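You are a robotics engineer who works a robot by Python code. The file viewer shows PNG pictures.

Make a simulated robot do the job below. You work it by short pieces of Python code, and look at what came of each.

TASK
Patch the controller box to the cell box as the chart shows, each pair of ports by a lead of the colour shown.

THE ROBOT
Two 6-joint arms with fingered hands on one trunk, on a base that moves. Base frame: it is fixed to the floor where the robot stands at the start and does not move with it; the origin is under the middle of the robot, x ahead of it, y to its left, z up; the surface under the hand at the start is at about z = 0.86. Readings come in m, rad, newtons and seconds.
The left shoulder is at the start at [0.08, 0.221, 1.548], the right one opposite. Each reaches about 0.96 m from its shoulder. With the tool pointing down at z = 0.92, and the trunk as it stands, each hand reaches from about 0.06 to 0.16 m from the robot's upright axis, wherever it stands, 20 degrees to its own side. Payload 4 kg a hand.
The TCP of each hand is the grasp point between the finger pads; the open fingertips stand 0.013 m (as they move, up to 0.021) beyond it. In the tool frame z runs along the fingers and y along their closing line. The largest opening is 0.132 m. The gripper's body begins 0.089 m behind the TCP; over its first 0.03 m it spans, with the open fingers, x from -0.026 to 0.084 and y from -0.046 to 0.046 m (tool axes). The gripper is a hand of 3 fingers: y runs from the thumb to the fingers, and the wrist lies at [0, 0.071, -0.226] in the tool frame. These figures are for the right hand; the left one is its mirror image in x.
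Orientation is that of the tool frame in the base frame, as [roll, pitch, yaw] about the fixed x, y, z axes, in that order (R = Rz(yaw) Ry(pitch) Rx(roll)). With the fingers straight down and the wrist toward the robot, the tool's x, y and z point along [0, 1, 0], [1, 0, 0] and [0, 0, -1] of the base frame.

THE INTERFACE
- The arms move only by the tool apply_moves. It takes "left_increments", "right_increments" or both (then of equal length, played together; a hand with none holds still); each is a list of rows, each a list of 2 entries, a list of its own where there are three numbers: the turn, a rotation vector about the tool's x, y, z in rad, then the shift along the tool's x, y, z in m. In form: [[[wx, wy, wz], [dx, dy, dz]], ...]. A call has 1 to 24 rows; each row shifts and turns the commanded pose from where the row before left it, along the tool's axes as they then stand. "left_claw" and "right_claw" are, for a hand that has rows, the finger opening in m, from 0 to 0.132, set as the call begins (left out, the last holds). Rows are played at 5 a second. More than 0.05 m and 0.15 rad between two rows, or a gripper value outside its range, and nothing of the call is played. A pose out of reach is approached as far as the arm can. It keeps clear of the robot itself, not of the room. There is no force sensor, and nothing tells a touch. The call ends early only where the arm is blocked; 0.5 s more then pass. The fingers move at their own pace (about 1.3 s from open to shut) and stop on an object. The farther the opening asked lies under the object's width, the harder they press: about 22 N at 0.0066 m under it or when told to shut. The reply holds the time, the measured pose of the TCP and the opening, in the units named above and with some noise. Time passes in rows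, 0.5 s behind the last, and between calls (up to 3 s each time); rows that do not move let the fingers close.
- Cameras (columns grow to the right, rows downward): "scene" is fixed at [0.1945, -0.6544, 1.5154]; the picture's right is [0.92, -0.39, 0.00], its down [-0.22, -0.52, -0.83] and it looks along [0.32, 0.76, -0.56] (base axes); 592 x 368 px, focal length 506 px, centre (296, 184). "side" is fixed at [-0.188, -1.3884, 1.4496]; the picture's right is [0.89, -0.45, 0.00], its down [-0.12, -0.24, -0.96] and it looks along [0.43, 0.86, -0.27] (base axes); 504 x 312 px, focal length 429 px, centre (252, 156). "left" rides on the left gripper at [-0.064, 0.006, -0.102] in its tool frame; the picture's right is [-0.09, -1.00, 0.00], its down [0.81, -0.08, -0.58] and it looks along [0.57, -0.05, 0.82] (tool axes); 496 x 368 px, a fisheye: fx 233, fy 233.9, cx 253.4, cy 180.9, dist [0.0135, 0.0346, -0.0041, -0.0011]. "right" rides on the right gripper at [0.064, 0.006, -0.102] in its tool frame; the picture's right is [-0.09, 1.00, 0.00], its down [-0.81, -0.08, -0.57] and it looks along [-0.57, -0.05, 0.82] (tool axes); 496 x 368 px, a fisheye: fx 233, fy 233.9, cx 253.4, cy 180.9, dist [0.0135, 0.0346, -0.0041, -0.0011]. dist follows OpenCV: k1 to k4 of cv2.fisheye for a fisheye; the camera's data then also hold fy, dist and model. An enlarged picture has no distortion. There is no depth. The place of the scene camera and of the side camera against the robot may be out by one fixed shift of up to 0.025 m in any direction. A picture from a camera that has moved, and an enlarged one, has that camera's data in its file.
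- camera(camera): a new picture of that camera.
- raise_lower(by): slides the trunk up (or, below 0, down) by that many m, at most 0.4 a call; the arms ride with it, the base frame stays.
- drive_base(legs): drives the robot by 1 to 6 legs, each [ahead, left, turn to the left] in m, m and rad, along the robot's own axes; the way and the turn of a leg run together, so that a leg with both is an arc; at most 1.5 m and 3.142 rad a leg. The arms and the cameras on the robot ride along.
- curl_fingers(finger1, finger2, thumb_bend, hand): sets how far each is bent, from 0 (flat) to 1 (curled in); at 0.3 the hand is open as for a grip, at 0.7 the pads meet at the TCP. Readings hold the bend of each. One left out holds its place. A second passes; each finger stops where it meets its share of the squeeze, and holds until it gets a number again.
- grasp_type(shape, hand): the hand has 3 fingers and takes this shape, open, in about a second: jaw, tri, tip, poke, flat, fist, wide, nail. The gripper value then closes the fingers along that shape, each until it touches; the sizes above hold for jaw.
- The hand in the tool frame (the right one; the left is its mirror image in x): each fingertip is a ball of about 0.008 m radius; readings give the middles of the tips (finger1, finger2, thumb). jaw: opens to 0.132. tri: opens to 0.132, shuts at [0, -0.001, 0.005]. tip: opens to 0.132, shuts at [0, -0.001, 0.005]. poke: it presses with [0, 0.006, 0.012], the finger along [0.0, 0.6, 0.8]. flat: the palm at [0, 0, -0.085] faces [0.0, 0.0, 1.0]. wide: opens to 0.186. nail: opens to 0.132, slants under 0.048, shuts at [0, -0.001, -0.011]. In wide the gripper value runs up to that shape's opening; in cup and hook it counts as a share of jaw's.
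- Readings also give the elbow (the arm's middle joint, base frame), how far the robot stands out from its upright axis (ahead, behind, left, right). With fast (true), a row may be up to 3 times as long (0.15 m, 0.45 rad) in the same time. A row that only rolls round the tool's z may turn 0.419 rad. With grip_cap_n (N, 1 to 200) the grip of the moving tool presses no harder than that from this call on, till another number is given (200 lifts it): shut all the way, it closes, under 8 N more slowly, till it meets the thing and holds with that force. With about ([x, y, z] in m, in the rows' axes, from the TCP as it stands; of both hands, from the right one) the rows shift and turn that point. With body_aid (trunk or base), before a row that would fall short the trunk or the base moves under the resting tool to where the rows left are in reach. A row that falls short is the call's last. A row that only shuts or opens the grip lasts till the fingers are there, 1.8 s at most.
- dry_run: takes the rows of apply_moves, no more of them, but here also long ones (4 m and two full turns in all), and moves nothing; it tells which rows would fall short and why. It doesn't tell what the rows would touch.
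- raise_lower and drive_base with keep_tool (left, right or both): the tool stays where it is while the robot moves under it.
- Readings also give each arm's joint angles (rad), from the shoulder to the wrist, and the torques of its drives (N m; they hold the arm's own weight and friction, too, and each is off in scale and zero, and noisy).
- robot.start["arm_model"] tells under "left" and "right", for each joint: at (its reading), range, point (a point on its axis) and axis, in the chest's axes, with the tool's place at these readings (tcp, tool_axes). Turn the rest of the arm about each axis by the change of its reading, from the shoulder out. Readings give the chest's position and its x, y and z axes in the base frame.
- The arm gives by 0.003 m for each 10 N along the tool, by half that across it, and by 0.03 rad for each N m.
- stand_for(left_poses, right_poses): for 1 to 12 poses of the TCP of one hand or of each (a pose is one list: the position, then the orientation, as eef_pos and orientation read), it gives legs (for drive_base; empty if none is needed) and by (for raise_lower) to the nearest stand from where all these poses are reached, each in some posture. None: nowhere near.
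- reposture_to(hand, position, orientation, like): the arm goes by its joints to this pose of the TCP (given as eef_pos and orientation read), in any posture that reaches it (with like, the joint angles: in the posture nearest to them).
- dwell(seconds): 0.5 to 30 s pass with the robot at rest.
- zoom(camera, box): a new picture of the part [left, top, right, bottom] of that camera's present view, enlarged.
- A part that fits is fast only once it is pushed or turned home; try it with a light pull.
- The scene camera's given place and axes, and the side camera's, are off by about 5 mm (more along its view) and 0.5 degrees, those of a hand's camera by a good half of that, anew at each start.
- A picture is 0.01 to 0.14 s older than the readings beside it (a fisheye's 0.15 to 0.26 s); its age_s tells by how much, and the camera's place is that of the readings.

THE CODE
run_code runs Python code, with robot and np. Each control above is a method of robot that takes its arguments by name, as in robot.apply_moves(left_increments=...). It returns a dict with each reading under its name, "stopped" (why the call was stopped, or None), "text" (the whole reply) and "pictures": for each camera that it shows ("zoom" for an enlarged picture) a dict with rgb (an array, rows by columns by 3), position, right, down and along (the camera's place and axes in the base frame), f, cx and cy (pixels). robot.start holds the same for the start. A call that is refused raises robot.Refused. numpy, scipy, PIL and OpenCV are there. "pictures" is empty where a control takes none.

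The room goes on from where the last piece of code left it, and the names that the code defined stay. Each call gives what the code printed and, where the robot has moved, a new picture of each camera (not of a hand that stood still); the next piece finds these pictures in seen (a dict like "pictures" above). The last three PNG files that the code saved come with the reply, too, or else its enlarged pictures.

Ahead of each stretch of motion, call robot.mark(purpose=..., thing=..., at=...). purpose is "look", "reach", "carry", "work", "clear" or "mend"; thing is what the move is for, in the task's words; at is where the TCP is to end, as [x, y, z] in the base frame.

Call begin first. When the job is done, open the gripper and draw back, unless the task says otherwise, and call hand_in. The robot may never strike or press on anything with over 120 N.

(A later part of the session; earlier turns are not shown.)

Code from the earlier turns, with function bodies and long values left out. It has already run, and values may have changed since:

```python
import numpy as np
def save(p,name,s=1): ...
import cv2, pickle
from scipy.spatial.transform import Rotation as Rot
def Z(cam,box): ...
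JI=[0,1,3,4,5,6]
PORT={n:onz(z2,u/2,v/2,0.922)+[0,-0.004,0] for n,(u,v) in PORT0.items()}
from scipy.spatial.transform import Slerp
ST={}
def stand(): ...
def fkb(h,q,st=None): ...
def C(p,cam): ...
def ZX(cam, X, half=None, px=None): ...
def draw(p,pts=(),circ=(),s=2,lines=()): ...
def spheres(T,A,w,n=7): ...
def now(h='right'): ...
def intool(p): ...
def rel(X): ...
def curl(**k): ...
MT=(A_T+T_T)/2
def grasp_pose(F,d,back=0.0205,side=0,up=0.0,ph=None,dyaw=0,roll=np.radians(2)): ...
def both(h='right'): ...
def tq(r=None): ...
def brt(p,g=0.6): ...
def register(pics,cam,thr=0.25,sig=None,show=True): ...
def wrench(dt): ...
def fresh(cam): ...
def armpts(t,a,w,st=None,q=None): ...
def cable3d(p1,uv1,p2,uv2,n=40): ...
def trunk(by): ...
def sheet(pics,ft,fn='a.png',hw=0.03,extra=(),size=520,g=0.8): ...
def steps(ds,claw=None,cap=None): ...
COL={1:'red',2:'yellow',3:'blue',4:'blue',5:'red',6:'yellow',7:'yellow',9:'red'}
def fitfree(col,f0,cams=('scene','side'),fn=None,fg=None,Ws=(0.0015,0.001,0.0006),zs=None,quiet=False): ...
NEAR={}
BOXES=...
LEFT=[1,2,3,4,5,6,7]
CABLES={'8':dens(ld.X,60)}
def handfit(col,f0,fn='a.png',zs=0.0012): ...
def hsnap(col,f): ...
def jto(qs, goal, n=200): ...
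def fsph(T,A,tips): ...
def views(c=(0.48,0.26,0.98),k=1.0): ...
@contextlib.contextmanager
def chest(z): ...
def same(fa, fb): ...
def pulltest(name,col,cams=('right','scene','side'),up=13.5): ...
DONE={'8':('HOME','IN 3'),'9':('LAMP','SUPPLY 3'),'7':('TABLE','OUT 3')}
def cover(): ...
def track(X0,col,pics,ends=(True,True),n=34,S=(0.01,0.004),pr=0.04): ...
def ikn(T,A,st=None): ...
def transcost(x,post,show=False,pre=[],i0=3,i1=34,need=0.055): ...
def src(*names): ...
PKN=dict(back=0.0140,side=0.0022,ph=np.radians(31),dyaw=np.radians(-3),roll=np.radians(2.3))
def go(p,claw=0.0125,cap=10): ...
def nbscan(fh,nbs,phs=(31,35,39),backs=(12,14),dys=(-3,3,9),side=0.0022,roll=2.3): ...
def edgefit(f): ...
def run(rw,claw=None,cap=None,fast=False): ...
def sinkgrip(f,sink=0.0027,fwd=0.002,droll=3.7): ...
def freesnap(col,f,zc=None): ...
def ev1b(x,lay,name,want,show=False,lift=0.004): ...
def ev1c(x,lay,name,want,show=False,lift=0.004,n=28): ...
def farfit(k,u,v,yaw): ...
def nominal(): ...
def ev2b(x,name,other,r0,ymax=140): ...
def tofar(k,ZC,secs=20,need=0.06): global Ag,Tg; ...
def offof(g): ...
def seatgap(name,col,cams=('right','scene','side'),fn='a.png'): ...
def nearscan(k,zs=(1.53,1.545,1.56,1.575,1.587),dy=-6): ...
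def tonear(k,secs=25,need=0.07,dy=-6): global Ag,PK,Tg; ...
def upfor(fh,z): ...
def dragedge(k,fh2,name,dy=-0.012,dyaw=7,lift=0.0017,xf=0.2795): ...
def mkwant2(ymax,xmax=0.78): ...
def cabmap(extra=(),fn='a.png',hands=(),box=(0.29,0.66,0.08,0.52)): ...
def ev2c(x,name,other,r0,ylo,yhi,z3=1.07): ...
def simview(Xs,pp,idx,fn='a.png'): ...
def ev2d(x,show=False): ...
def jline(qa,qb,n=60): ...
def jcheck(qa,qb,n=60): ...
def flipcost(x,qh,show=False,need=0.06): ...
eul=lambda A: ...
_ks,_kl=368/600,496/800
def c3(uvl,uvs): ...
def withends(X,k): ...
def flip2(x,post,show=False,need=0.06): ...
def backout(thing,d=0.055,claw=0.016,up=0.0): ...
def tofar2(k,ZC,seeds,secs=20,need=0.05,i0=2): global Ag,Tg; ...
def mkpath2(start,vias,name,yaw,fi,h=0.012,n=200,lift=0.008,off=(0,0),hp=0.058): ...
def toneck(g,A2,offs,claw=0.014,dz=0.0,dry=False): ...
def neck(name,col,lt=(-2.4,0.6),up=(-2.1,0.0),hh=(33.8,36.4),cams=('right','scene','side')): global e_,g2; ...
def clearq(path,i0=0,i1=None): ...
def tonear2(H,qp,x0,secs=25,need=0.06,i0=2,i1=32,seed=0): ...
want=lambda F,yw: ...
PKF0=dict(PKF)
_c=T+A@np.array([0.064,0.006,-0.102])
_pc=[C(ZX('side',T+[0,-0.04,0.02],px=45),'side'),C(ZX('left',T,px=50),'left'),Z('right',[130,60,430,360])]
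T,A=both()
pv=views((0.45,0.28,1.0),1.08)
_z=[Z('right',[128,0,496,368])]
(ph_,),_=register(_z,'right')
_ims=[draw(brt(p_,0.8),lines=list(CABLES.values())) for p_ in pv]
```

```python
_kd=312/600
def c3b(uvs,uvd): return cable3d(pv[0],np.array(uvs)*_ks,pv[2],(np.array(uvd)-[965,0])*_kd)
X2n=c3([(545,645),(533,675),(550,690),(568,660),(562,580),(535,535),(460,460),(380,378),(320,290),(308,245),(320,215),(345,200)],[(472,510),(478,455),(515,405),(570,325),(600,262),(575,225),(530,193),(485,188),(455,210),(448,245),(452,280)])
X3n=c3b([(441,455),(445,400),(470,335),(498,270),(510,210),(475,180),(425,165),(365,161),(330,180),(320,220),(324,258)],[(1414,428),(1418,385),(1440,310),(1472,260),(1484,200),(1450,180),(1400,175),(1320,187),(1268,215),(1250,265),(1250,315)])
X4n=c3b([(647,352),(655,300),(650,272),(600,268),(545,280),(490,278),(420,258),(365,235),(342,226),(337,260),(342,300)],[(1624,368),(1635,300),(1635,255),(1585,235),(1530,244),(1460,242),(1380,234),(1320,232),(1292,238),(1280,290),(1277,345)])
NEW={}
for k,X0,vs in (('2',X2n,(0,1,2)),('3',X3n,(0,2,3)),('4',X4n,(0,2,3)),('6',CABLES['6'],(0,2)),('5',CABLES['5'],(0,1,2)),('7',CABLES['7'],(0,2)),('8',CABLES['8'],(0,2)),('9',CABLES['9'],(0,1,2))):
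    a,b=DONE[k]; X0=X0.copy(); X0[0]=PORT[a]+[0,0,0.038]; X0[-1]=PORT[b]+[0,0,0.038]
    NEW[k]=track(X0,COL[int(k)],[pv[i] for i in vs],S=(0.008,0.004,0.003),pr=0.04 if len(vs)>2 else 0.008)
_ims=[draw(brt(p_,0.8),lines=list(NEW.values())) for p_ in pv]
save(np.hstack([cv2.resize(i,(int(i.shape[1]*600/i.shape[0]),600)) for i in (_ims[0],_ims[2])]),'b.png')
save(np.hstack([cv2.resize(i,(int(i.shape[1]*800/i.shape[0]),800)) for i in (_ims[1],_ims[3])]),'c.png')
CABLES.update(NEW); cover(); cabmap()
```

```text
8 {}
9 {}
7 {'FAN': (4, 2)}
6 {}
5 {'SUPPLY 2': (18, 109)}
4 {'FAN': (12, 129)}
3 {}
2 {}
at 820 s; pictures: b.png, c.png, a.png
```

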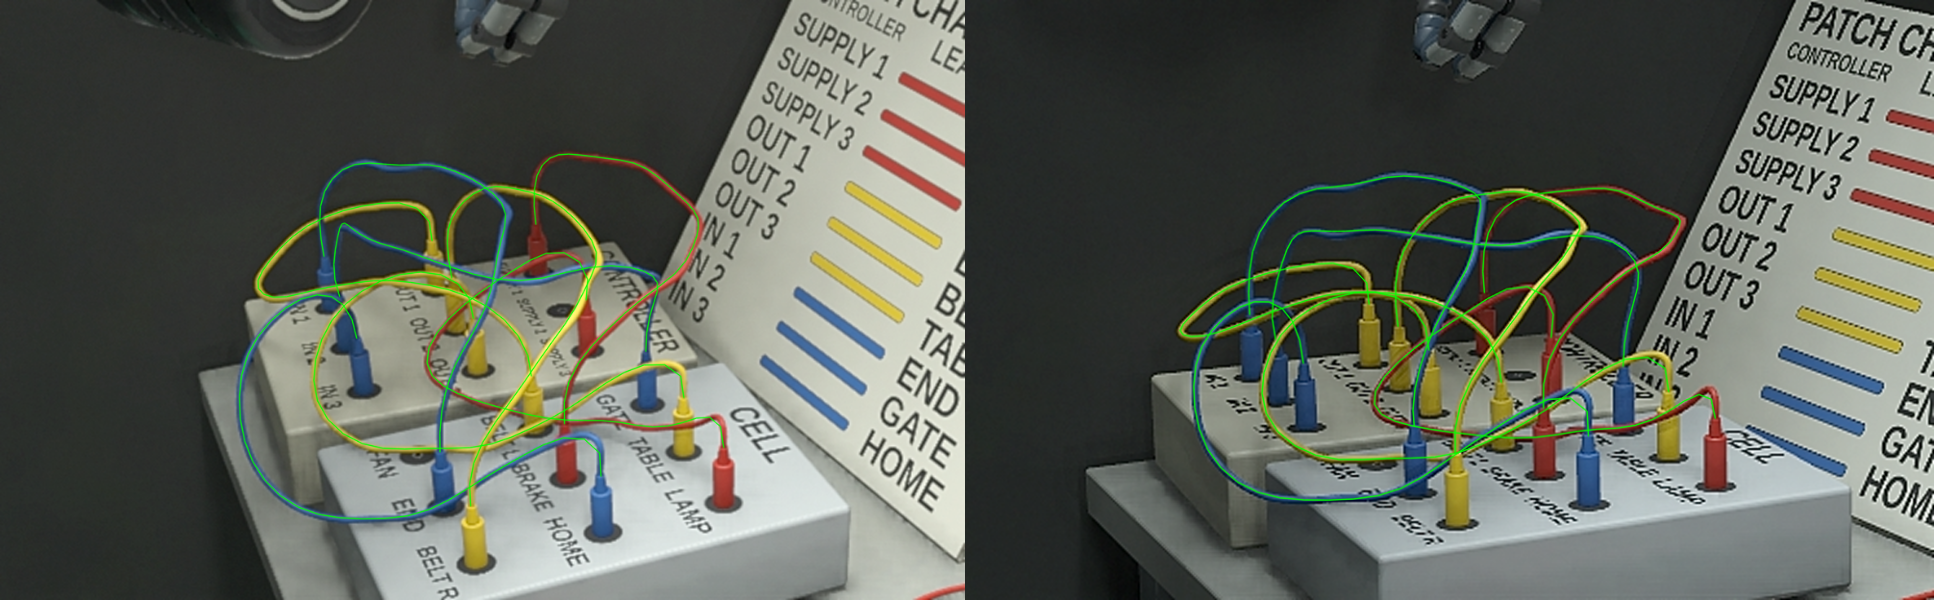

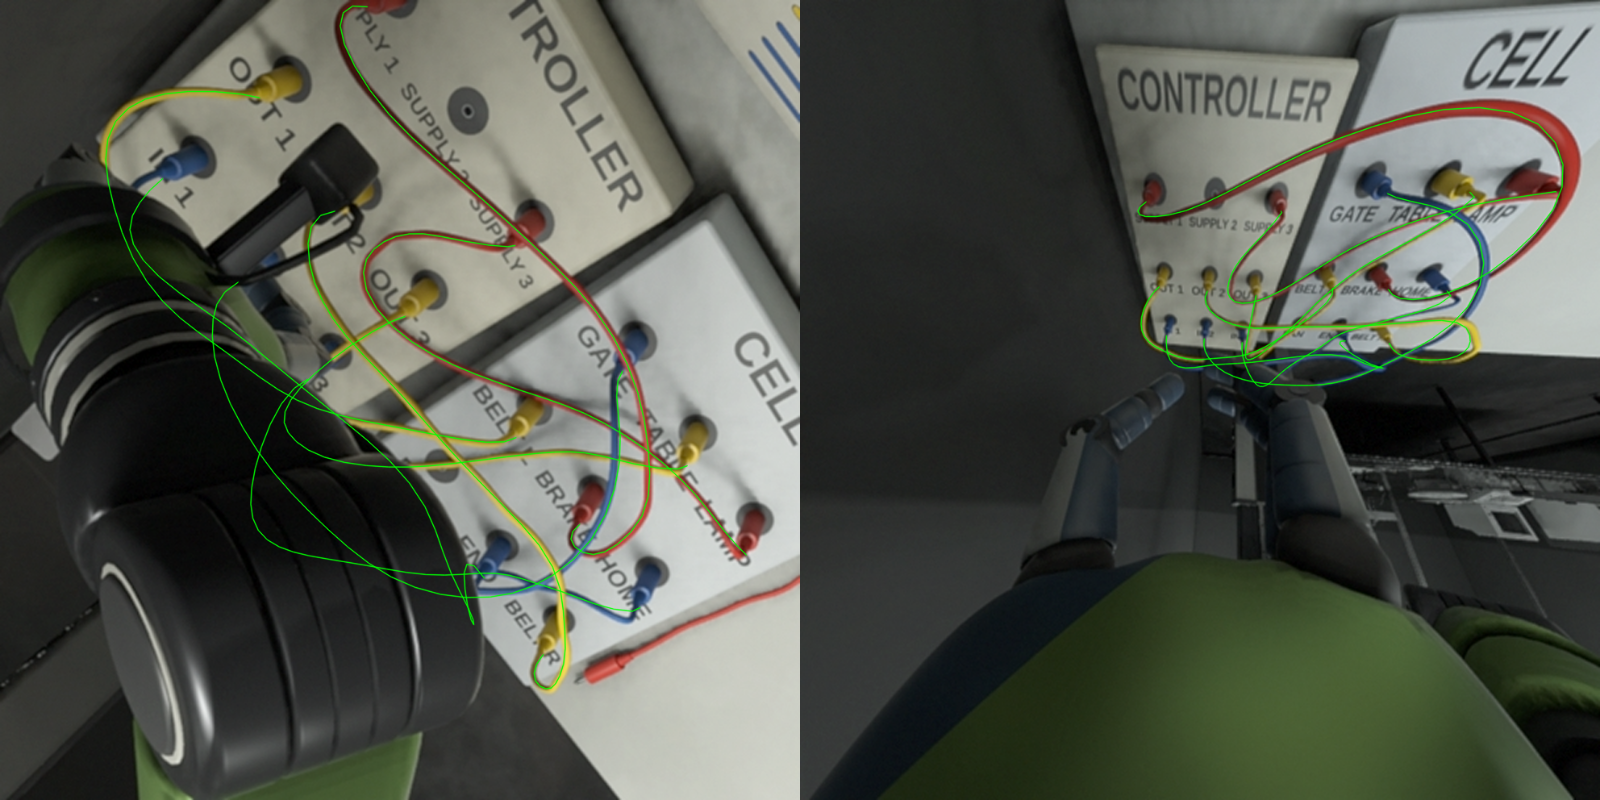

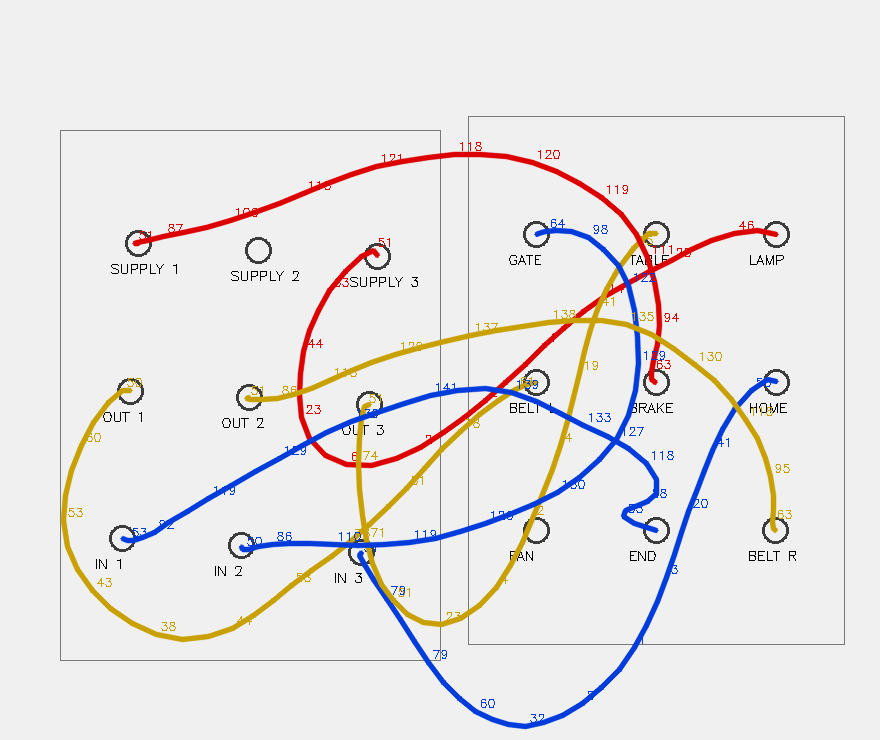

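```python
o=NEAR[1]; n=fitfree(COL[1],o,fn=None); print(((n['F']-o['F'])*1e3).round(1)); NEAR[1]=n
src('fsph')
tips=np.array(ST['right_fingertips'])*1e3; lo,hi=BOXES[0]
for z in (1.55,1.57):
  with chest(z):
    for ph in (31,38,45):
        o=[]
        for dy in (-6,-14,-20,-26):
            _T,_A=grasp_pose(n['F']+[0.0015,0.001,0],n['d'],back=0.014,side=0.001,ph=np.radians(ph),dyaw=np.radians(dy),roll=np.radians(2.3),up=-0.001); P_,R_,N_=spheres(_T,_A,0.014,7)
            c=np.linalg.norm(np.maximum(np.maximum(lo-P_,P_-hi),0),axis=1)-R_; q=ikn(_T,_A); q2=ikn(_T+[0,0,0.018],_A)
            o.append('dy %d %.0f%s %s'%(dy,c.min()*1e3,N_[c.argmin()],'none' if q is None else 'q3 %.2f q5 %.2f/%.2f'%(q[3],q[5],q2[5])))
        print(z,ph,' | '.join(o))
```

```text
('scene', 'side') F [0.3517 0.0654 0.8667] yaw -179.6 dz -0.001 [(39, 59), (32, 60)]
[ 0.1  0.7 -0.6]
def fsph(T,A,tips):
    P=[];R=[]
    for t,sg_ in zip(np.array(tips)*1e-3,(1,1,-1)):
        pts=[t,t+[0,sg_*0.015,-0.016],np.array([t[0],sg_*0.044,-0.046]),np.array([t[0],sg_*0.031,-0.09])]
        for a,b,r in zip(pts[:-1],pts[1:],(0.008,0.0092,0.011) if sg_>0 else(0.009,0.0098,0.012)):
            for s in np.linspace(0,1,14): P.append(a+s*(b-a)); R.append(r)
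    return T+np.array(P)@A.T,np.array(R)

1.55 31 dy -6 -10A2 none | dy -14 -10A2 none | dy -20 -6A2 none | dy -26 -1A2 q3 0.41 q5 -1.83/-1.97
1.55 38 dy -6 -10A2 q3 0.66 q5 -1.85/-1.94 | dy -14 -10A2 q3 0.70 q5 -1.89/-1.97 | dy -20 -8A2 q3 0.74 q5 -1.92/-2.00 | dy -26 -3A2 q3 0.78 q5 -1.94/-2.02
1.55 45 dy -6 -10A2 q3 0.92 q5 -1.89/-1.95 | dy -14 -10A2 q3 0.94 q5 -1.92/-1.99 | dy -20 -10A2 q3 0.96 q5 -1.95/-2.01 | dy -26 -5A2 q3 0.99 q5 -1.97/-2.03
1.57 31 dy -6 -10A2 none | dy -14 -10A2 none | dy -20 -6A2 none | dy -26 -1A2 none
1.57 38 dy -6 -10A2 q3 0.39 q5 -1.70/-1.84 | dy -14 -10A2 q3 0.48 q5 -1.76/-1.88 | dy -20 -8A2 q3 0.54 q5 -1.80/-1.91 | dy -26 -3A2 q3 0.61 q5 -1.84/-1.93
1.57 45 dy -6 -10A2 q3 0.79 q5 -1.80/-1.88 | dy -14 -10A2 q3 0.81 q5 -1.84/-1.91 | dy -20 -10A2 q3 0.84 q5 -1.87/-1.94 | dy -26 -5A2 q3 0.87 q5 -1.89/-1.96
at 820 s; pictures: 3568_zoom.png, 3569_zoom.png
```

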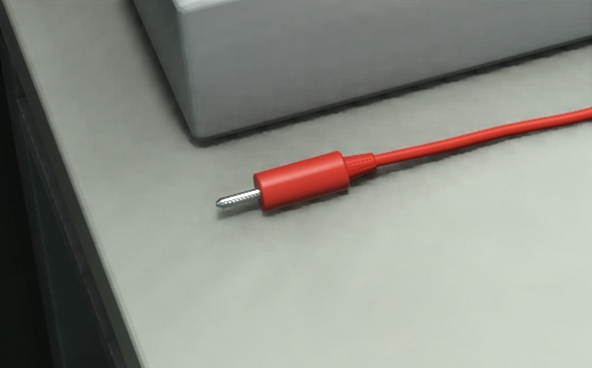

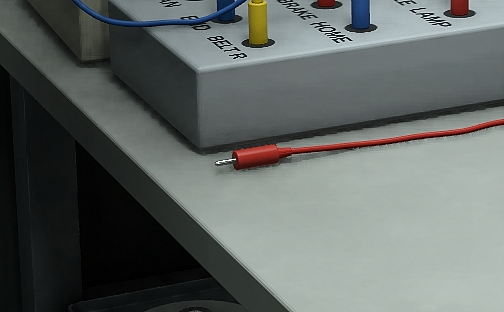

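```python
def tipsfor(w):
    # tips of thumb and fingers for a gripper value, from the readings at 0.0125 to 0.016
    t=np.array(ST['right_fingertips']).copy(); return t
print(np.round(ST['right_fingertips'],4),ST['right_gripper_width'],MT)
T2T=np.array([-0.012,0.008+0.0125/2,0.005])   # finger2 at 0.0125
def sweeppose(y2,dy,w=0.0125,ph=31,dz=0.0,x2=None):
    _T,_A=grasp_pose(n['F'],[-1,0,0],back=0.014,side=0,ph=np.radians(ph),dyaw=np.radians(dy),roll=np.radians(2.3)); tp=T2T+[0,(w-0.0125)/2,0]; f2_=_T+_A@tp
    _T=_T+[(x2 or n['F'][0]+0.0165)-f2_[0],y2-f2_[1],0]; _T[2]=0.8768+dz; return _T,_A
def boxclear(T_,A_,w):
    P_,R_,N_=spheres(T_,A_,w,9); lo,hi=BOXES[0]; c=np.linalg.norm(np.maximum(np.maximum(lo-P_,P_-hi),0),axis=1)-R_; c2=np.min([np.linalg.norm(armpts(T_,A_,w)[0][:,None]-X[None],axis=2).min(1)-armpts(T_,A_,w)[1] for X in CABLES.values()])
    return '%.0f%s cab %.0f'%(c.min()*1e3,N_[c.argmin()],c2*1e3)
for z in (1.55,1.56):
  with chest(z):
    for dy in (-32,-36,-40,-45):
        _T,_A=sweeppose(n['F'][1]+0.001+0.0155,dy,0.02); q=ikn(_T,_A); q2=ikn(_T+[0,0,0.016],_A); th=_T+_A@np.array([0,-0.009-0.01,0.004])
        print(z,dy,boxclear(_T,_A,0.02),'thumb',((th-n['F'])*1e3).round(1),'none' if q is None else (q[JI].round(2),q2[5].round(2)))
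    for y2 in (0.055,0.05,0.045):
        _T,_A=sweeppose(y2,-6); q=ikn(_T,_A); print('  end',y2,boxclear(_T,_A,0.0125),_T.round(4),'none' if q is None else q[JI].round(2))
```

```text
[[ 0.0114  0.0156  0.0059]
 [-0.0114  0.0148  0.0048]
 [-0.0001 -0.0161  0.0043]] 0.013 [-0.006  -0.0005  0.0046]
1.55 -32 2A1 cab 50 thumb [ -2.4 -17.4   1.4] (array([-0.16,  0.41,  0.64, -0.1 , -1.94, -1.57]), np.float64(-2.03))
1.55 -36 3A1 cab 52 thumb [ -4.7 -16.    1.4] (array([-0.14,  0.38,  0.7 , -0.06, -1.97, -1.53]), np.float64(-2.05))
1.55 -40 4B1 cab 53 thumb [ -6.9 -14.4   1.3] (array([-0.11,  0.35,  0.76, -0.02, -1.99, -1.49]), np.float64(-2.06))
1.55 -45 4B1 cab 55 thumb [ -9.5 -12.3   1.3] (array([-0.08,  0.3 ,  0.83,  0.03, -2.01, -1.43]), np.float64(-2.08))
  end 0.055 10A2 cab 23 [0.3674 0.0371 0.8768] none
  end 0.05 15A2 cab 26 [0.3674 0.0321 0.8768] none
  end 0.045 20A2 cab 30 [0.3674 0.0271 0.8768] none
1.56 -32 2A1 cab 50 thumb [ -2.4 -17.4   1.4] (array([-0.16,  0.46,  0.53, -0.09, -1.88, -1.57]), np.float64(-1.98))
1.56 -36 3A1 cab 52 thumb [ -4.7 -16.    1.4] (array([-0.14,  0.42,  0.61, -0.06, -1.91, -1.53]), np.float64(-2.0))
1.56 -40 4B1 cab 53 thumb [ -6.9 -14.4   1.3] (array([-0.11,  0.38,  0.68, -0.02, -1.94, -1.48]), np.float64(-2.02))
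1.56 -45 4B1 cab 55 thumb [ -9.5 -12.3   1.3] (array([-0.08,  0.33,  0.75,  0.03, -1.96, -1.43]), np.float64(-2.04))
  end 0.055 10A2 cab 23 [0.3674 0.0371 0.8768] none
  end 0.05 15A2 cab 26 [0.3674 0.0321 0.8768] none
  end 0.045 20A2 cab 30 [0.3674 0.0271 0.8768] none
at 820 s; pictures: none, as the robot has not moved
```

```python
def qq(T_,A_):
    q=ikn(T_,A_); return 'none' if q is None else '%.2f/%.2f'%(q[3],q[5])
de=np.array([np.cos(np.radians(184)),np.sin(np.radians(184)),0])
for z in (1.55,1.557,1.564,1.57):
  with chest(z):
    s='%.3f'%z
    for ph in (28,31):
        _T,_A=sweeppose(n['F'][1]+0.001+0.0127,-34,0.02,ph); s+=' | S%d %s %s %s'%(ph,boxclear(_T,_A,0.02).split()[0],qq(_T+[0,0,0.001],_A),qq(_T+[0,0,0.016],_A))
    print(s); s='     '
    for ph in (33,35,37):
        _T,_A=sweeppose(0.048,-6,0.0125,ph,x2=0.3665); _Te,_Ae=grasp_pose([0.2795,0.018,0.8664],de,back=0.0135,up=0.002,ph=np.radians(ph),roll=np.radians(2),dyaw=np.radians(-3)); s+=' | E%d %s edge %s'%(ph,qq(_T,_A),qq(_Te,_Ae))
    print(s)
```

```text
1.550 | S28 6A1 0.54/-1.92 0.69/-2.01 | S31 5A1 0.69/-1.96 0.80/-2.04
      | E33 0.51/-1.81 edge 1.00/-1.96 | E35 0.63/-1.85 edge 1.06/-1.96 | E37 0.73/-1.87 edge 1.11/-1.96
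1.557 | S28 6A1 0.43/-1.85 0.63/-1.97 | S31 5A1 0.62/-1.92 0.75/-2.01
      | E33 0.39/-1.75 edge 0.96/-1.93 | E35 0.56/-1.80 edge 1.02/-1.93 | E37 0.67/-1.83 edge 1.07/-1.93
1.564 | S28 6A1 none 0.55/-1.93 | S31 5A1 0.54/-1.87 0.70/-1.97
      | E33 none edge 0.92/-1.91 | E35 0.46/-1.75 edge 0.98/-1.91 | E37 0.60/-1.79 edge 1.03/-1.91
1.570 | S28 6A1 none 0.46/-1.88 | S31 5A1 0.45/-1.82 0.64/-1.93
      | E33 none edge 0.88/-1.88 | E35 0.31/-1.67 edge 0.94/-1.89 | E37 0.52/-1.75 edge 1.00/-1.89
at 820 s; pictures: none, as the robot has not moved
```

```python
trunk(1.565-stand()[3]); print(stand())
_T,_A=sweeppose(n['F'][1]+0.001+0.0127-0.008,-34,0.02,31); H=(_T+[0,0,0.016],_A); qh=ikn(*H); qa=np.array(ST['right_joint angles']); print(qa[JI].round(2),qh[JI].round(2),H[0])
qp=qh+np.array([0.06,-0.06,0,0.25,0,0.03,0]); print(fkb('right',qp)[0])
x0=np.r_[-0.45,0.35,1.55,0.55,-1.45,1.0, -0.05,0.2,1.45,0.1,-1.7,-0.8]
p,xt=tonear2(H,qp,x0,secs=40)
```

```text
(0.005, 0.1654, 0.002, 1.5625)
[-0.61  0.72  1.06  0.9  -1.57  2.35] [-0.12  0.39  0.7  -0.1  -1.97 -1.58] [0.3576 0.0525 0.8928]
[0.4099 0.0384 0.9062]
evals 2415 cost 41.6
len 0.60 rot 4.02 clear 0.060
0 [0.491 0.393 1.139] z [-0.41  0.1  -0.91] W [0.59 0.3  1.33]
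24 [0.498 0.345 1.126] z [-0.13  0.13 -0.98] W [0.56 0.25 1.34]
49 [0.517 0.309 1.125] z [ 0.17  0.29 -0.94] W [0.53 0.2  1.33]
74 [0.546 0.291 1.122] z [ 0.34  0.52 -0.78] W [0.53 0.15 1.31]
99 [0.573 0.243 1.113] z [ 0.34  0.76 -0.56] W [0.55 0.08 1.29]
124 [0.549 0.163 1.073] z [ 0.06  0.82 -0.57] W [0.56 0.02 1.26]
149 [0.514 0.096 1.007] z [-0.16  0.7  -0.7 ] W [ 0.57 -0.01  1.21]
174 [0.425 0.041 0.915] z [-0.49  0.55 -0.68] W [ 0.56 -0.02  1.1 ]
199 [0.358 0.052 0.893] z [-0.69  0.49 -0.53] W [0.54 0.   1.04]
margin (0.03, 199, 5) body 0.24 dq 0.16 rows 31 qend [-0.12  0.39  0.7  -0.1  -1.97 -1.58] {'cell': (12, 'A1', 199), 'table': (16, 'T0', 196), 'cab8': (41, 'B0', 156), 'cab9': (46, 'A0', 152), 'cab5': (34, 'T0', 116), 'cab4': (43, 'T0', 116), 'cab3': (59, 'A0', 24), 'cab2': (48, 'B0', 132)}
at 821 s; pictures: scene, right, left, side
```

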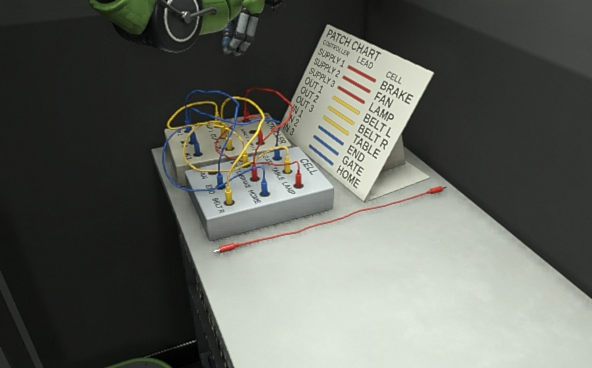

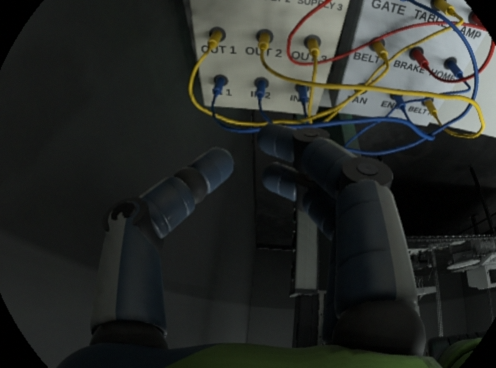

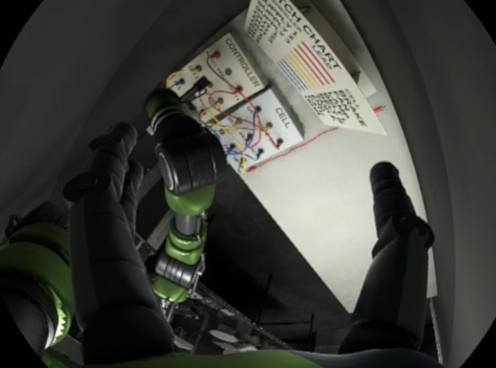

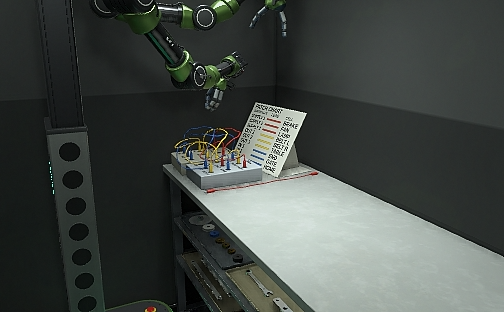

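```python
robot.mark(purpose='reach',thing='red lead: near plug',at=(H[0]+[0,0.008,-0.016]).tolist())
_T,_A=sweeppose(n['F'][1]+0.001+0.0127-0.008,-33,0.02,30); H=(_T+[0,0,0.016],_A); qh=ikn(*H); print(qh[JI].round(2))
p=jto(transcost(xt,[qp,qh],show=True,i0=2,i1=32),H)
go(p,claw=0.02)
fh=handfit(COL[1],NEAR[1]); print(rel(ST['right_fingertips']).round(1),np.round(ST['right_joint angles'],2))
_p=fresh('right'); lo,hi=BOXES[0]
_L=[np.array([[x_,lo[1],z_] for x_ in np.linspace(lo[0],0.45,30)]) for z_ in (0.86,0.92)]+[np.array([[lo[0],lo[1],z_] for z_ in np.linspace(0.86,0.92,10)])]
save(draw(brt(_p,0.8),lines=_L),'b.png')
```

```text
[-0.13  0.41  0.65 -0.1  -1.96 -1.59]
len 0.60 rot 4.04 clear 0.047
24 rows fast True [0.3601, 0.0502, 0.8932] [0.358  0.0522 0.8928] (0.0045, 0.1645, 0.002, 1.5661)
plug [0.353  0.0656 0.8653] yaw -179.5 [(48, 57)] rel [ 15.65   5.51 -18.07]
[[ 10.8   8.5  21.3]
 [  0.3  19.9   2.8]
 [ -1.7 -19.4  -1.4]] [-0.13  0.41  0.    0.65 -0.1  -1.95 -1.59]
at 826 s; pictures: scene, right, side, a.png, b.png
```

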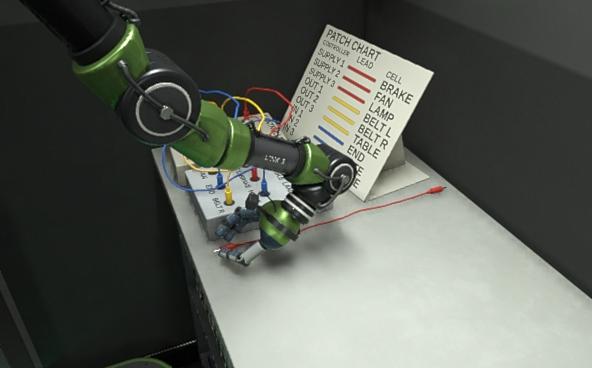

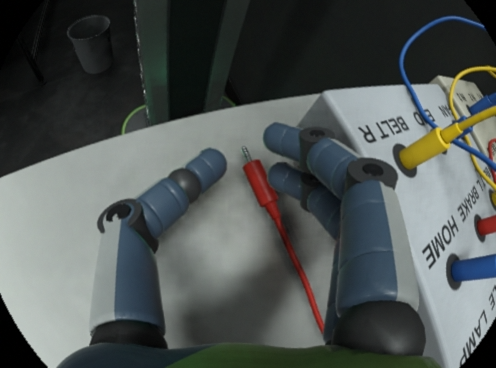

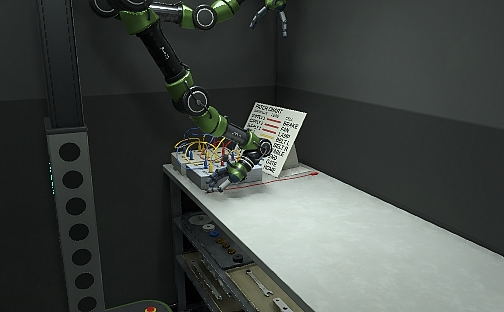

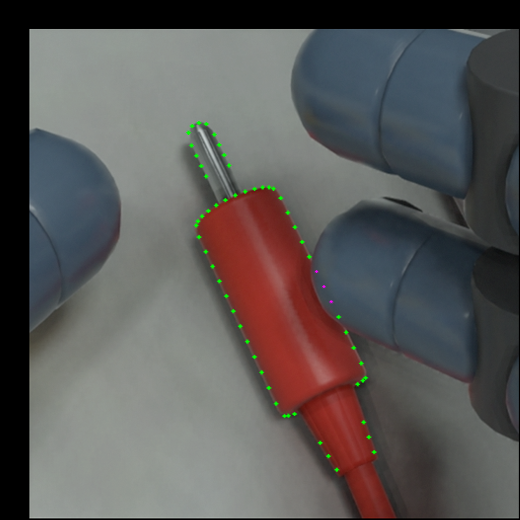

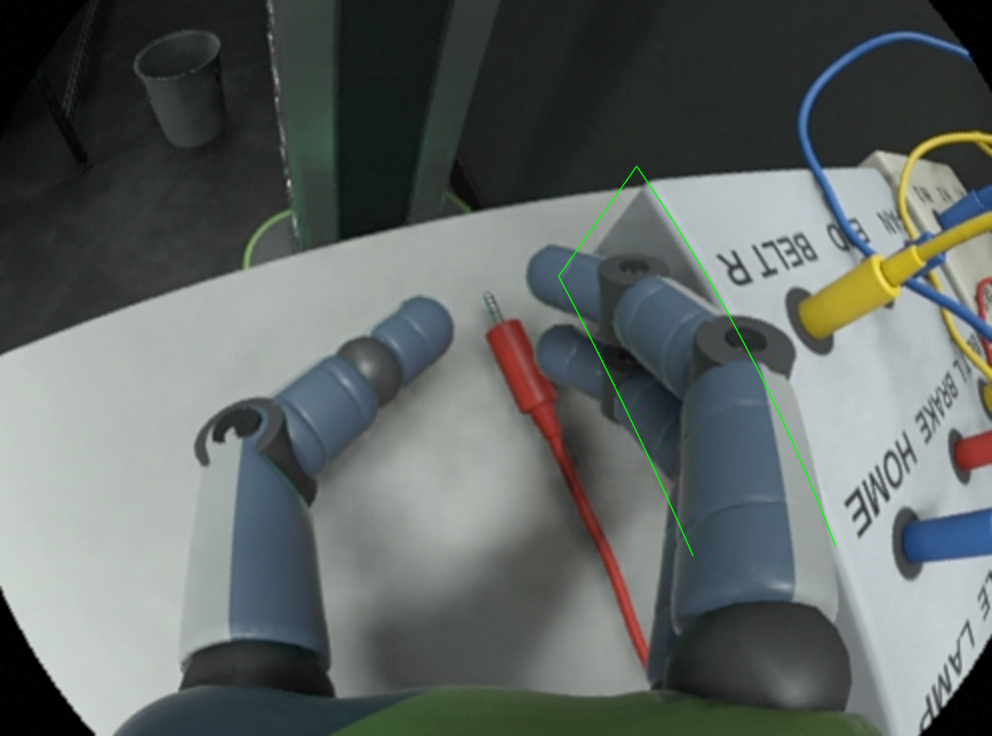

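```python
tips=np.array(ST['right_fingertips']); tn,an=now(); tp=tips[1]; print('finger2',tn+an@tp,'thumb',tn+an@tips[2])
def swp(x2,y2,dz,dy,ph):
    _T,_A=grasp_pose(fh['F'],[-1,0,0],back=0.014,side=0,ph=np.radians(ph),dyaw=np.radians(dy),roll=np.radians(2.3)); f2_=_T+_A@tp; f2z=0.8768+(_A@T2T)[2]
    return _T+[x2-f2_[0],y2-f2_[1],0.8768+dz-_T[2]],_A
_y=fh['F'][1]+0.0130; _x=fh['F'][0]+0.019
ps=[swp(_x,_y,0.013,-33,30),swp(_x,_y,0.0055,-33,30),swp(_x,_y-0.004,0.0022,-32,30),swp(_x-0.0005,_y-0.013,0.002,-24,32),swp(_x-0.001,_y-0.022,0.002,-12,34),swp(_x-0.0015,_y-0.029,0.002,-3,35.5)]
for t,a in ps:
    P_,R_=fsph(t,a,tips*1e3); lo=np.array([0.338,0.097,0.8]); hi=BOXES[0][1]; c=np.linalg.norm(np.maximum(np.maximum(lo-P_,P_-hi),0),axis=1)-R_
    print(t.round(4),'box %.1f (%s%d)'%(c.min()*1e3,'BAT'[c.argmin()//42],c.argmin()%42),'low %.1f'%((P_[:,2]-R_).min()*1e3-860),qq(t,a),'f2',(t+a@tp).round(4),'th',(t+a@tips[2]).round(4))
```

```text
finger2 [0.3721 0.0712 0.8873] thumb [0.3527 0.0368 0.8847]
[0.3613 0.0593 0.8898] box 3.9 (A14) low 13.0 0.52/-1.89 f2 [0.372  0.0786 0.8847] th [0.3526 0.0442 0.882 ]
[0.3613 0.0593 0.8823] box 3.9 (A14) low 5.5 0.40/-1.82 f2 [0.372  0.0786 0.8772] th [0.3526 0.0442 0.8745]
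[0.3617 0.0552 0.879 ] box 7.6 (A14) low 2.2 none f2 [0.372  0.0746 0.8739] th [0.3532 0.0399 0.8712]
[0.3639 0.045  0.8788] box 14.2 (A14) low 2.1 none f2 [0.3715 0.0656 0.8736] th [0.3579 0.0285 0.8711]
[0.3677 0.0349 0.8788] box 15.2 (A28) low 2.2 none f2 [0.371  0.0566 0.8735] th [0.3655 0.0175 0.8712]
[0.3706 0.0276 0.8788] box 15.9 (A28) low 2.2 0.37/-1.70 f2 [0.3705 0.0496 0.8734] th [0.3712 0.0101 0.8712]
at 826 s; pictures: none, as the robot has not moved
```

```python
_y=fh['F'][1]+0.0126
ps=[swp(_x,_y,0.013,-34,31.5),swp(_x,_y,0.0058,-34,32.5),swp(_x,_y-0.004,0.0025,-33,33.5),swp(_x-0.0005,_y-0.013,0.0024,-24,35),swp(_x-0.001,_y-0.022,0.0024,-12,36.5),swp(_x-0.0015,_y-0.028,0.0024,-3,37.5)]
for t,a in ps:
    P_,R_=fsph(t,a,tips*1e3); c=np.linalg.norm(np.maximum(np.maximum(lo-P_,P_-hi),0),axis=1)-R_
    print(t.round(4),'box %.1f (%s%d)'%(c.min()*1e3,'BAT'[c.argmin()//42],c.argmin()%42),'low %.1f'%((P_[:,2]-R_).min()*1e3-860),qq(t,a),'f2',(t+a@tp).round(4),'th',(t+a@tips[2]).round(4))
def viarows(ps,ns):
    o=[]; T_,A_=now()
    for (t,a),k in zip(ps,ns):
        sl=Slerp([0,1],Rot.from_matrix([A_,a])); prev=(T_,A_)
        for u in np.arange(1,k+1)/k:
            cur=(T_+u*(t-T_),sl(u).as_matrix()); o.append([Rot.from_matrix(prev[1].T@cur[1]).as_rotvec().tolist(),(prev[1].T@(cur[0]-prev[0])).tolist()]); prev=cur
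        T_,A_=t,a
    return o
rw=viarows(ps,(2,2,1,2,2,2)); print(robot.dry_run(right_increments=rw)['text'][:300])
```

```text
[0.3609 0.0592 0.8898] box 4.4 (A14) low 13.0 0.63/-1.93 f2 [0.372  0.0782 0.8846] th [0.3521 0.0441 0.882 ]
[0.3608 0.0592 0.8826] box 4.2 (A14) low 5.9 0.60/-1.90 f2 [0.372  0.0782 0.8774] th [0.3522 0.0441 0.8749]
[0.3611 0.0551 0.8793] box 7.8 (A14) low 2.6 0.60/-1.88 f2 [0.372  0.0742 0.8741] th [0.3528 0.0397 0.8716]
[0.3636 0.0447 0.8792] box 14.3 (A14) low 2.6 0.56/-1.85 f2 [0.3715 0.0652 0.8739] th [0.358  0.0281 0.8716]
[0.3675 0.0345 0.8792] box 15.2 (A28) low 2.7 0.53/-1.79 f2 [0.371  0.0562 0.8738] th [0.3656 0.0171 0.8717]
[0.3704 0.0282 0.8792] box 15.2 (A28) low 2.7 0.55/-1.76 f2 [0.3705 0.0502 0.8738] th [0.3714 0.0107 0.8717]
every row is in reach
right fingertips at the last pose, as now bent (base frame): [[0.353, 0.04, 0.891], [0.368, 0.05, 0.874], [0.368, 0.011, 0.872]]
at 826 s; pictures: scene, side
```

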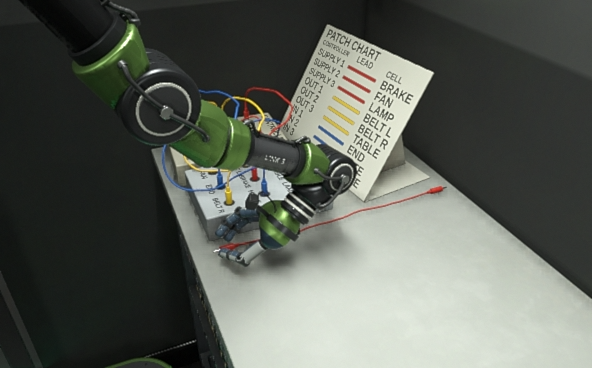

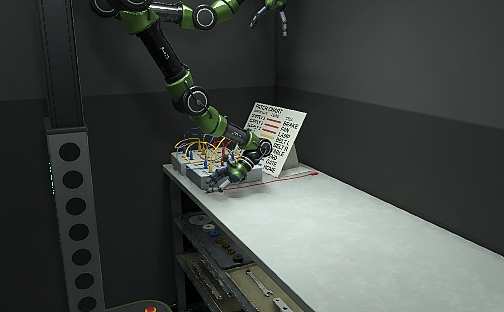

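```python
def swp(x2,y2,z2,dy,ph,roll):
    _T,_A=grasp_pose(fh['F'],[-1,0,0],back=0.014,side=0,ph=np.radians(ph),dyaw=np.radians(dy),roll=np.radians(roll)); return np.array([x2,y2,z2])-_A@tp,_A
_x=fh['F'][0]+0.0205
ps=[swp(_x,_y,0.8846,-34,31.5,2.3),swp(_x,_y,0.8768,-34,32.5,2.0),swp(_x,_y-0.0035,0.8722,-33,33.5,0.3),swp(_x-0.0005,_y-0.013,0.8710,-24,35,-1.0),swp(_x-0.001,_y-0.022,0.8710,-12,36.5,-1.0),swp(_x-0.0015,_y-0.028,0.8712,-3,37.5,-0.5)]
for t,a in ps:
    P_,R_=fsph(t,a,tips*1e3); c=np.linalg.norm(np.maximum(np.maximum(lo-P_,P_-hi),0),axis=1)-R_
    print(t.round(4),'box %.1f'%(c.min()*1e3),'low %.1f'%((P_[:,2]-R_).min()*1e3-860),qq(t,a),'th',(t+a@tips[2]).round(4))
rw=viarows(ps,(2,2,1,2,2,2)); assert 'every row is in reach' in robot.dry_run(right_increments=rw)['text']
robot.mark(purpose='reach',thing='red lead: near plug, swept clear of the cell box',at=ps[-1][0].tolist())
t0=tq(); run(rw); print(wrench(tq()-t0).round(1),ST['right_eef_pos'],stand())
tn,an=now(); _f=dict(F=np.array([fh['F'][0],(tn+an@tp)[1]-0.016,0.8655]),d=np.array([-0.99,-0.12,0]))
fh2=handfit(COL[1],_f)
```

```text
[0.3624 0.0592 0.8898] box 4.4 low 13.0 0.61/-1.92 th [0.3536 0.0441 0.882 ]
[0.3623 0.0592 0.8819] box 4.3 low 5.1 0.57/-1.88 th [0.3537 0.0441 0.8741]
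[0.3626 0.0554 0.8768] box 7.8 low -0.5 0.55/-1.84 th [0.3543 0.0403 0.8685]
[0.3651 0.0444 0.8751] box 15.1 low -2.4 0.50/-1.79 th [0.3595 0.0283 0.8666]
[0.369  0.0342 0.8751] box 17.4 low -2.4 0.50/-1.75 th [0.3671 0.0172 0.8666]
[0.3719 0.028  0.8755] box 17.1 low -1.8 0.54/-1.72 th [0.3729 0.0108 0.8672]
[-2.7  2.8  9.8] [0.3689, 0.0279, 0.8784] (0.0041, 0.1653, 0.002, 1.5647)
plug [0.3562 0.0344 0.8655] yaw -168.5 [(52, 60)] rel [14.97  2.41 -2.83]
at 830 s; pictures: scene, right, side, a.png
```

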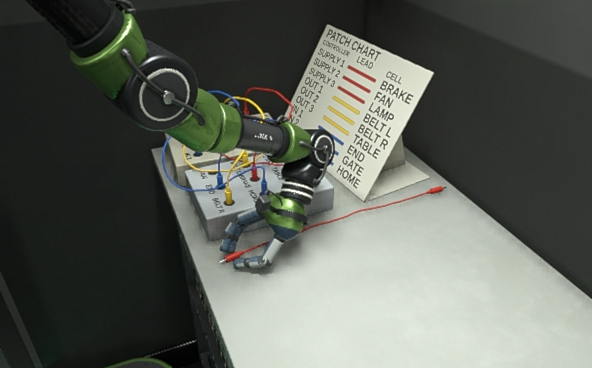

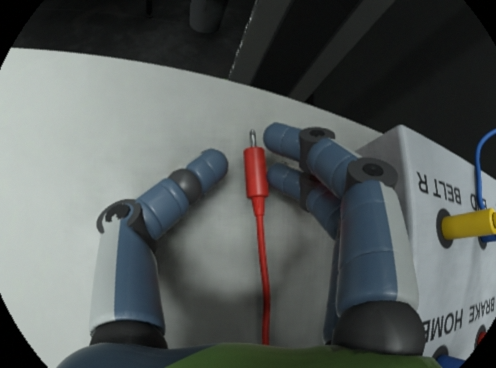

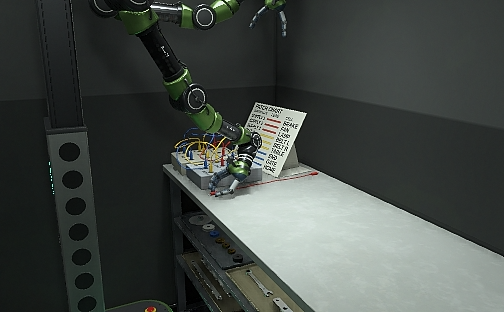

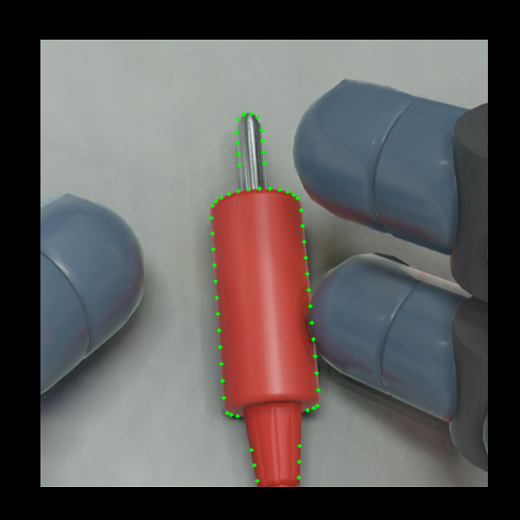

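```python
_T31,_A31=grasp_pose(fh2['F'],fh2['d'],**dict(PKN,dyaw=np.radians(-6))); _mz=0.8763+(_A31@MT)[2]; print(_mz)
Tg,Ag=grasp_pose(fh2['F'],fh2['d'],back=0.0140,side=0.0008,ph=np.radians(36),dyaw=np.radians(-7),roll=np.radians(2.3)); Tg[2]=_mz-(Ag@MT)[2]
print(Tg,qq(Tg,Ag),boxclear(Tg,Ag,0.0125))
tn,an=now(); _cz=ps[-1][0][2]   # height last asked for
_tgt=Tg.copy(); _tgt[2]=tn[2]+(Tg[2]-_cz)+0.0004
rw=viarows([(tn+[0,0,0.003],an),(_tgt+[0,0,0.0012],Ag),(_tgt,Ag)],(1,2,1)); assert 'every row is in reach' in robot.dry_run(right_increments=rw)['text']
run(rw,claw=0.0125,cap=10); print(wrench(tq()-t0).round(1),ST['right_eef_pos'],rel(ST['right_fingertips'])[1:].round(1).tolist())
fh2=handfit(COL[1],fh2)
```

```text
0.869040029065638
[0.3705 0.0345 0.8764] 0.40/-1.68 6A2 cab 17
[-1.1 -0.1  2.6] [0.3699, 0.034, 0.8781] [[-0.1, 15.5, 0.8], [0.2, -14.2, 0.3]]
plug [0.3568 0.0325 0.8667] yaw -171.1 [(45, 52)] rel [13.19 -0.85 -1.5 ]
at 831 s; pictures: scene, right, side, a.png
```

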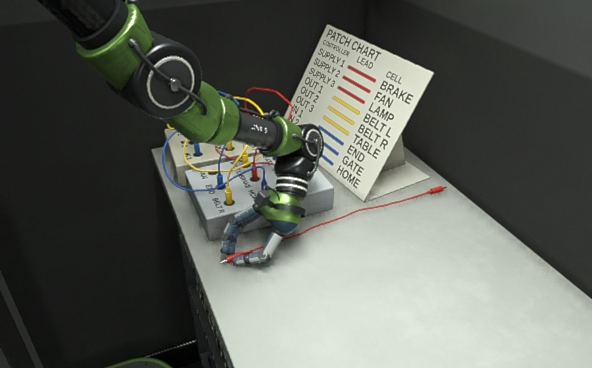

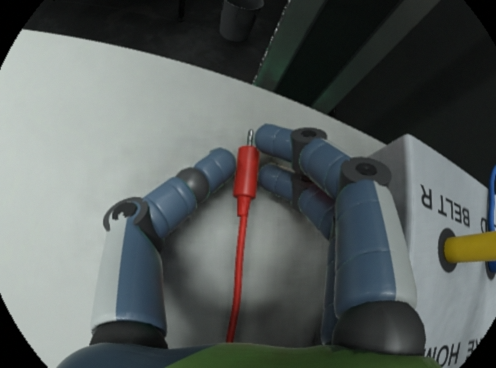

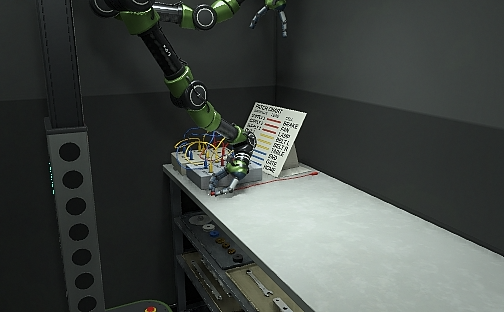

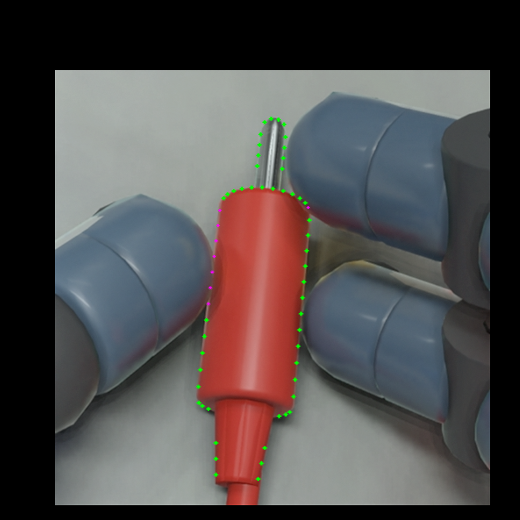

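```python
curl(finger2=0.705,thumb_bend=0.695)
tn,an=now(); f1=hsnap(COL[1],dict(F=an.T@(fh2['F']-tn),d=an.T@fh2['d'])); print(wrench(tq()-t0).round(1),ST['right_eef_pos'],stand()); sheet([intool(f1['pics'][0])],f1,'a.png')
```

```text
bend [0.66, 0.69, 0.67] tips rel [[10.24, 5.57, 19.67], [0.32, 12.36, -1.17], [0.04, -12.58, 0.27]] w 0.0139
t 832.6 F [14.4 -1.6 -2.4] lat/up [-3.4 10. ] off [0.7 4.4] [(36, 41)] [0.66, 0.69, 0.67] [[0.3, 12.4, -1.2], [0.0, -12.6, 0.3]]
[-1.3  1.9  4.9] [0.3708, 0.0334, 0.8784] (0.0056, 0.1652, 0.002, 1.5659)
at 833 s; pictures: scene, side, a.png
```

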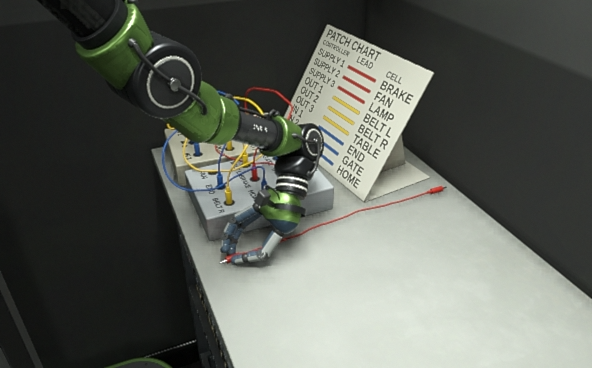

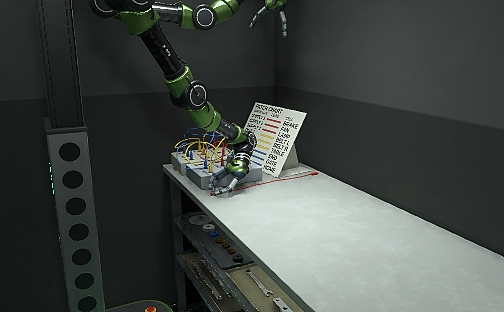

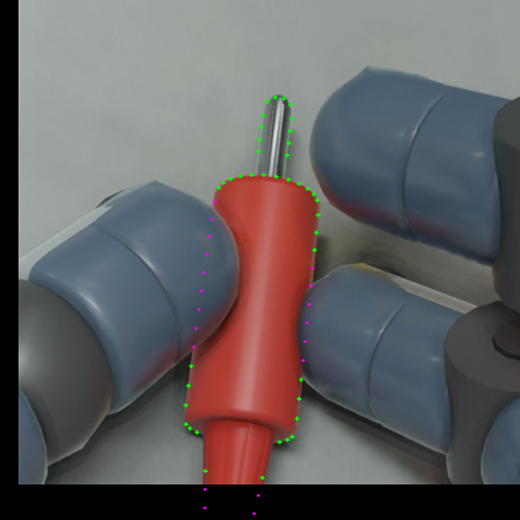

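```python
tn,an=now(); fh2=dict(F=tn+an@f1['F'],d=an@f1['d']); print(fh2)
f2=dragedge(1,fh2,'FAN',lift=0.0006,dy=-0.013,dyaw=0,xf=0.2805)
```

```text
{'F': array([0.3578, 0.0327, 0.8653]), 'd': array([-0.9901, -0.1389, -0.0218])}
end                    F [-0.38  0.17  1.    2.69  1.89  1.18] m0.12 b0.19  N [-0.38  0.17  1.   -0.45 -1.89 -1.96] m0.12 b0.19
8
t 836.2 F [14.   0.2 -3.2] lat/up [-2.5  4. ] off [1.  4.6] [(33, 38)] [0.66, 0.68, 0.7] [[0.1, 13.5, -0.8], [0.4, -10.0, 1.8]]
moved in view: face [1.3 1.2] tail [1.8 0.2]
[1.6 0.8 3.6] [0.2918, 0.0215, 0.8773]
[300.2 310.4 311.6 308.4 305.4 302.8 302.8 310.6 305.4 308.6 308.2 304.2 299.8 306.  303.6 303.  302.6 302.6 304.8 304.2] [ 0.  0. 24. 23. 23. 26. 25.  4.  2.  3.  3.  3.  3.  7.  3.  5.  6.  3.  6.  7.]
[0.2776 0.0231 0.8629]
at 836 s; pictures: scene, right, side, a.png
```

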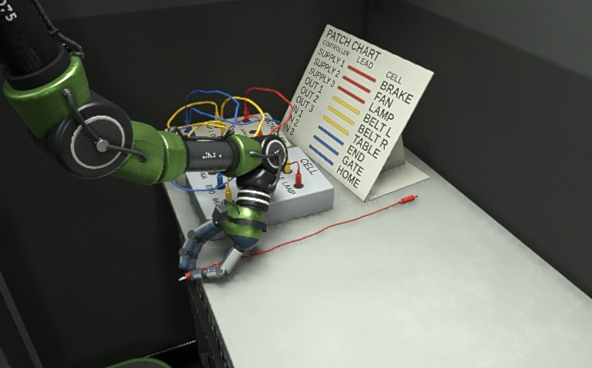

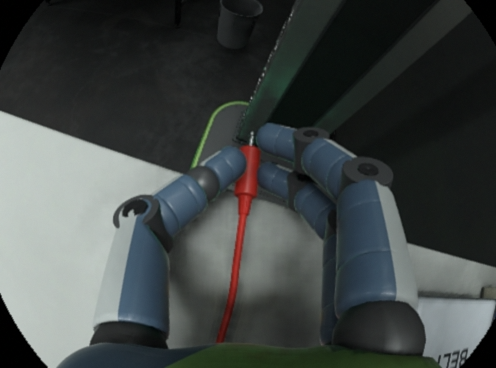

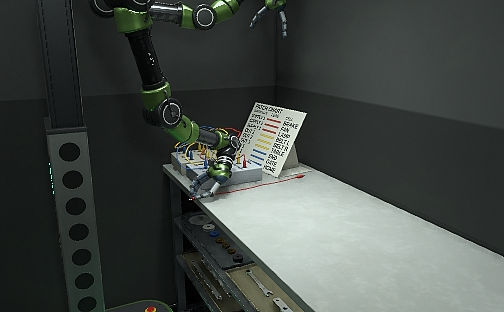

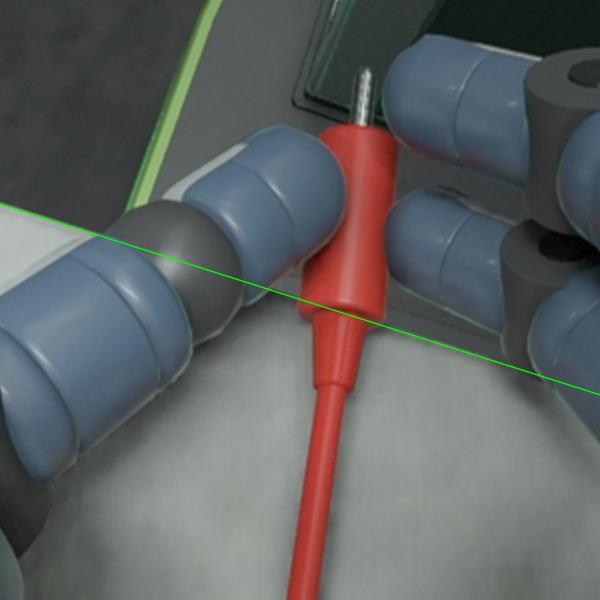

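```python
steps([(3.6,0.3,0.6)])
f2b=hsnap(COL[1],f2); same(f2,f2b); f2=f2b; tn,an=now(); print(tn+an@f2['F'],an@f2['d'],tn+an@MT)
p_,Fw,E=edgefit(f2); save(draw(brt(p_,0.8),lines=[np.array([[0.303,y,0.86] for y in Fw[1]+np.array([-0.1,0.1])])])[200:800,200:800],'a.png')
```

```text
t 837.0 F [14.   0.1 -3.5] lat/up [-1.3  4.5] off [1.3 5. ] [(33, 38)] [0.66, 0.68, 0.7] [[0.1, 13.5, -0.8], [0.4, -10.0, 1.8]]
moved in view: face [-0.1  0.1] tail [-0.8  0.1]
[0.2825 0.0221 0.8637] [-0.987  -0.1059 -0.1206] [0.2954 0.0232 0.8699]
[303.2 311.4 308.2 310.2 307.  304.6 304.4 289.8 291.4 308.6 311.  311.8 311.  311.2 308.2 307.8 307.6 296.4 309.8 305.8] [ 0.  0.  0. 23. 22. 25. 23.  1.  5.  2.  3.  3.  3.  5.  3.  7.  6.  1.  6.  4.]
at 837 s; pictures: scene, right, side, a.png
```

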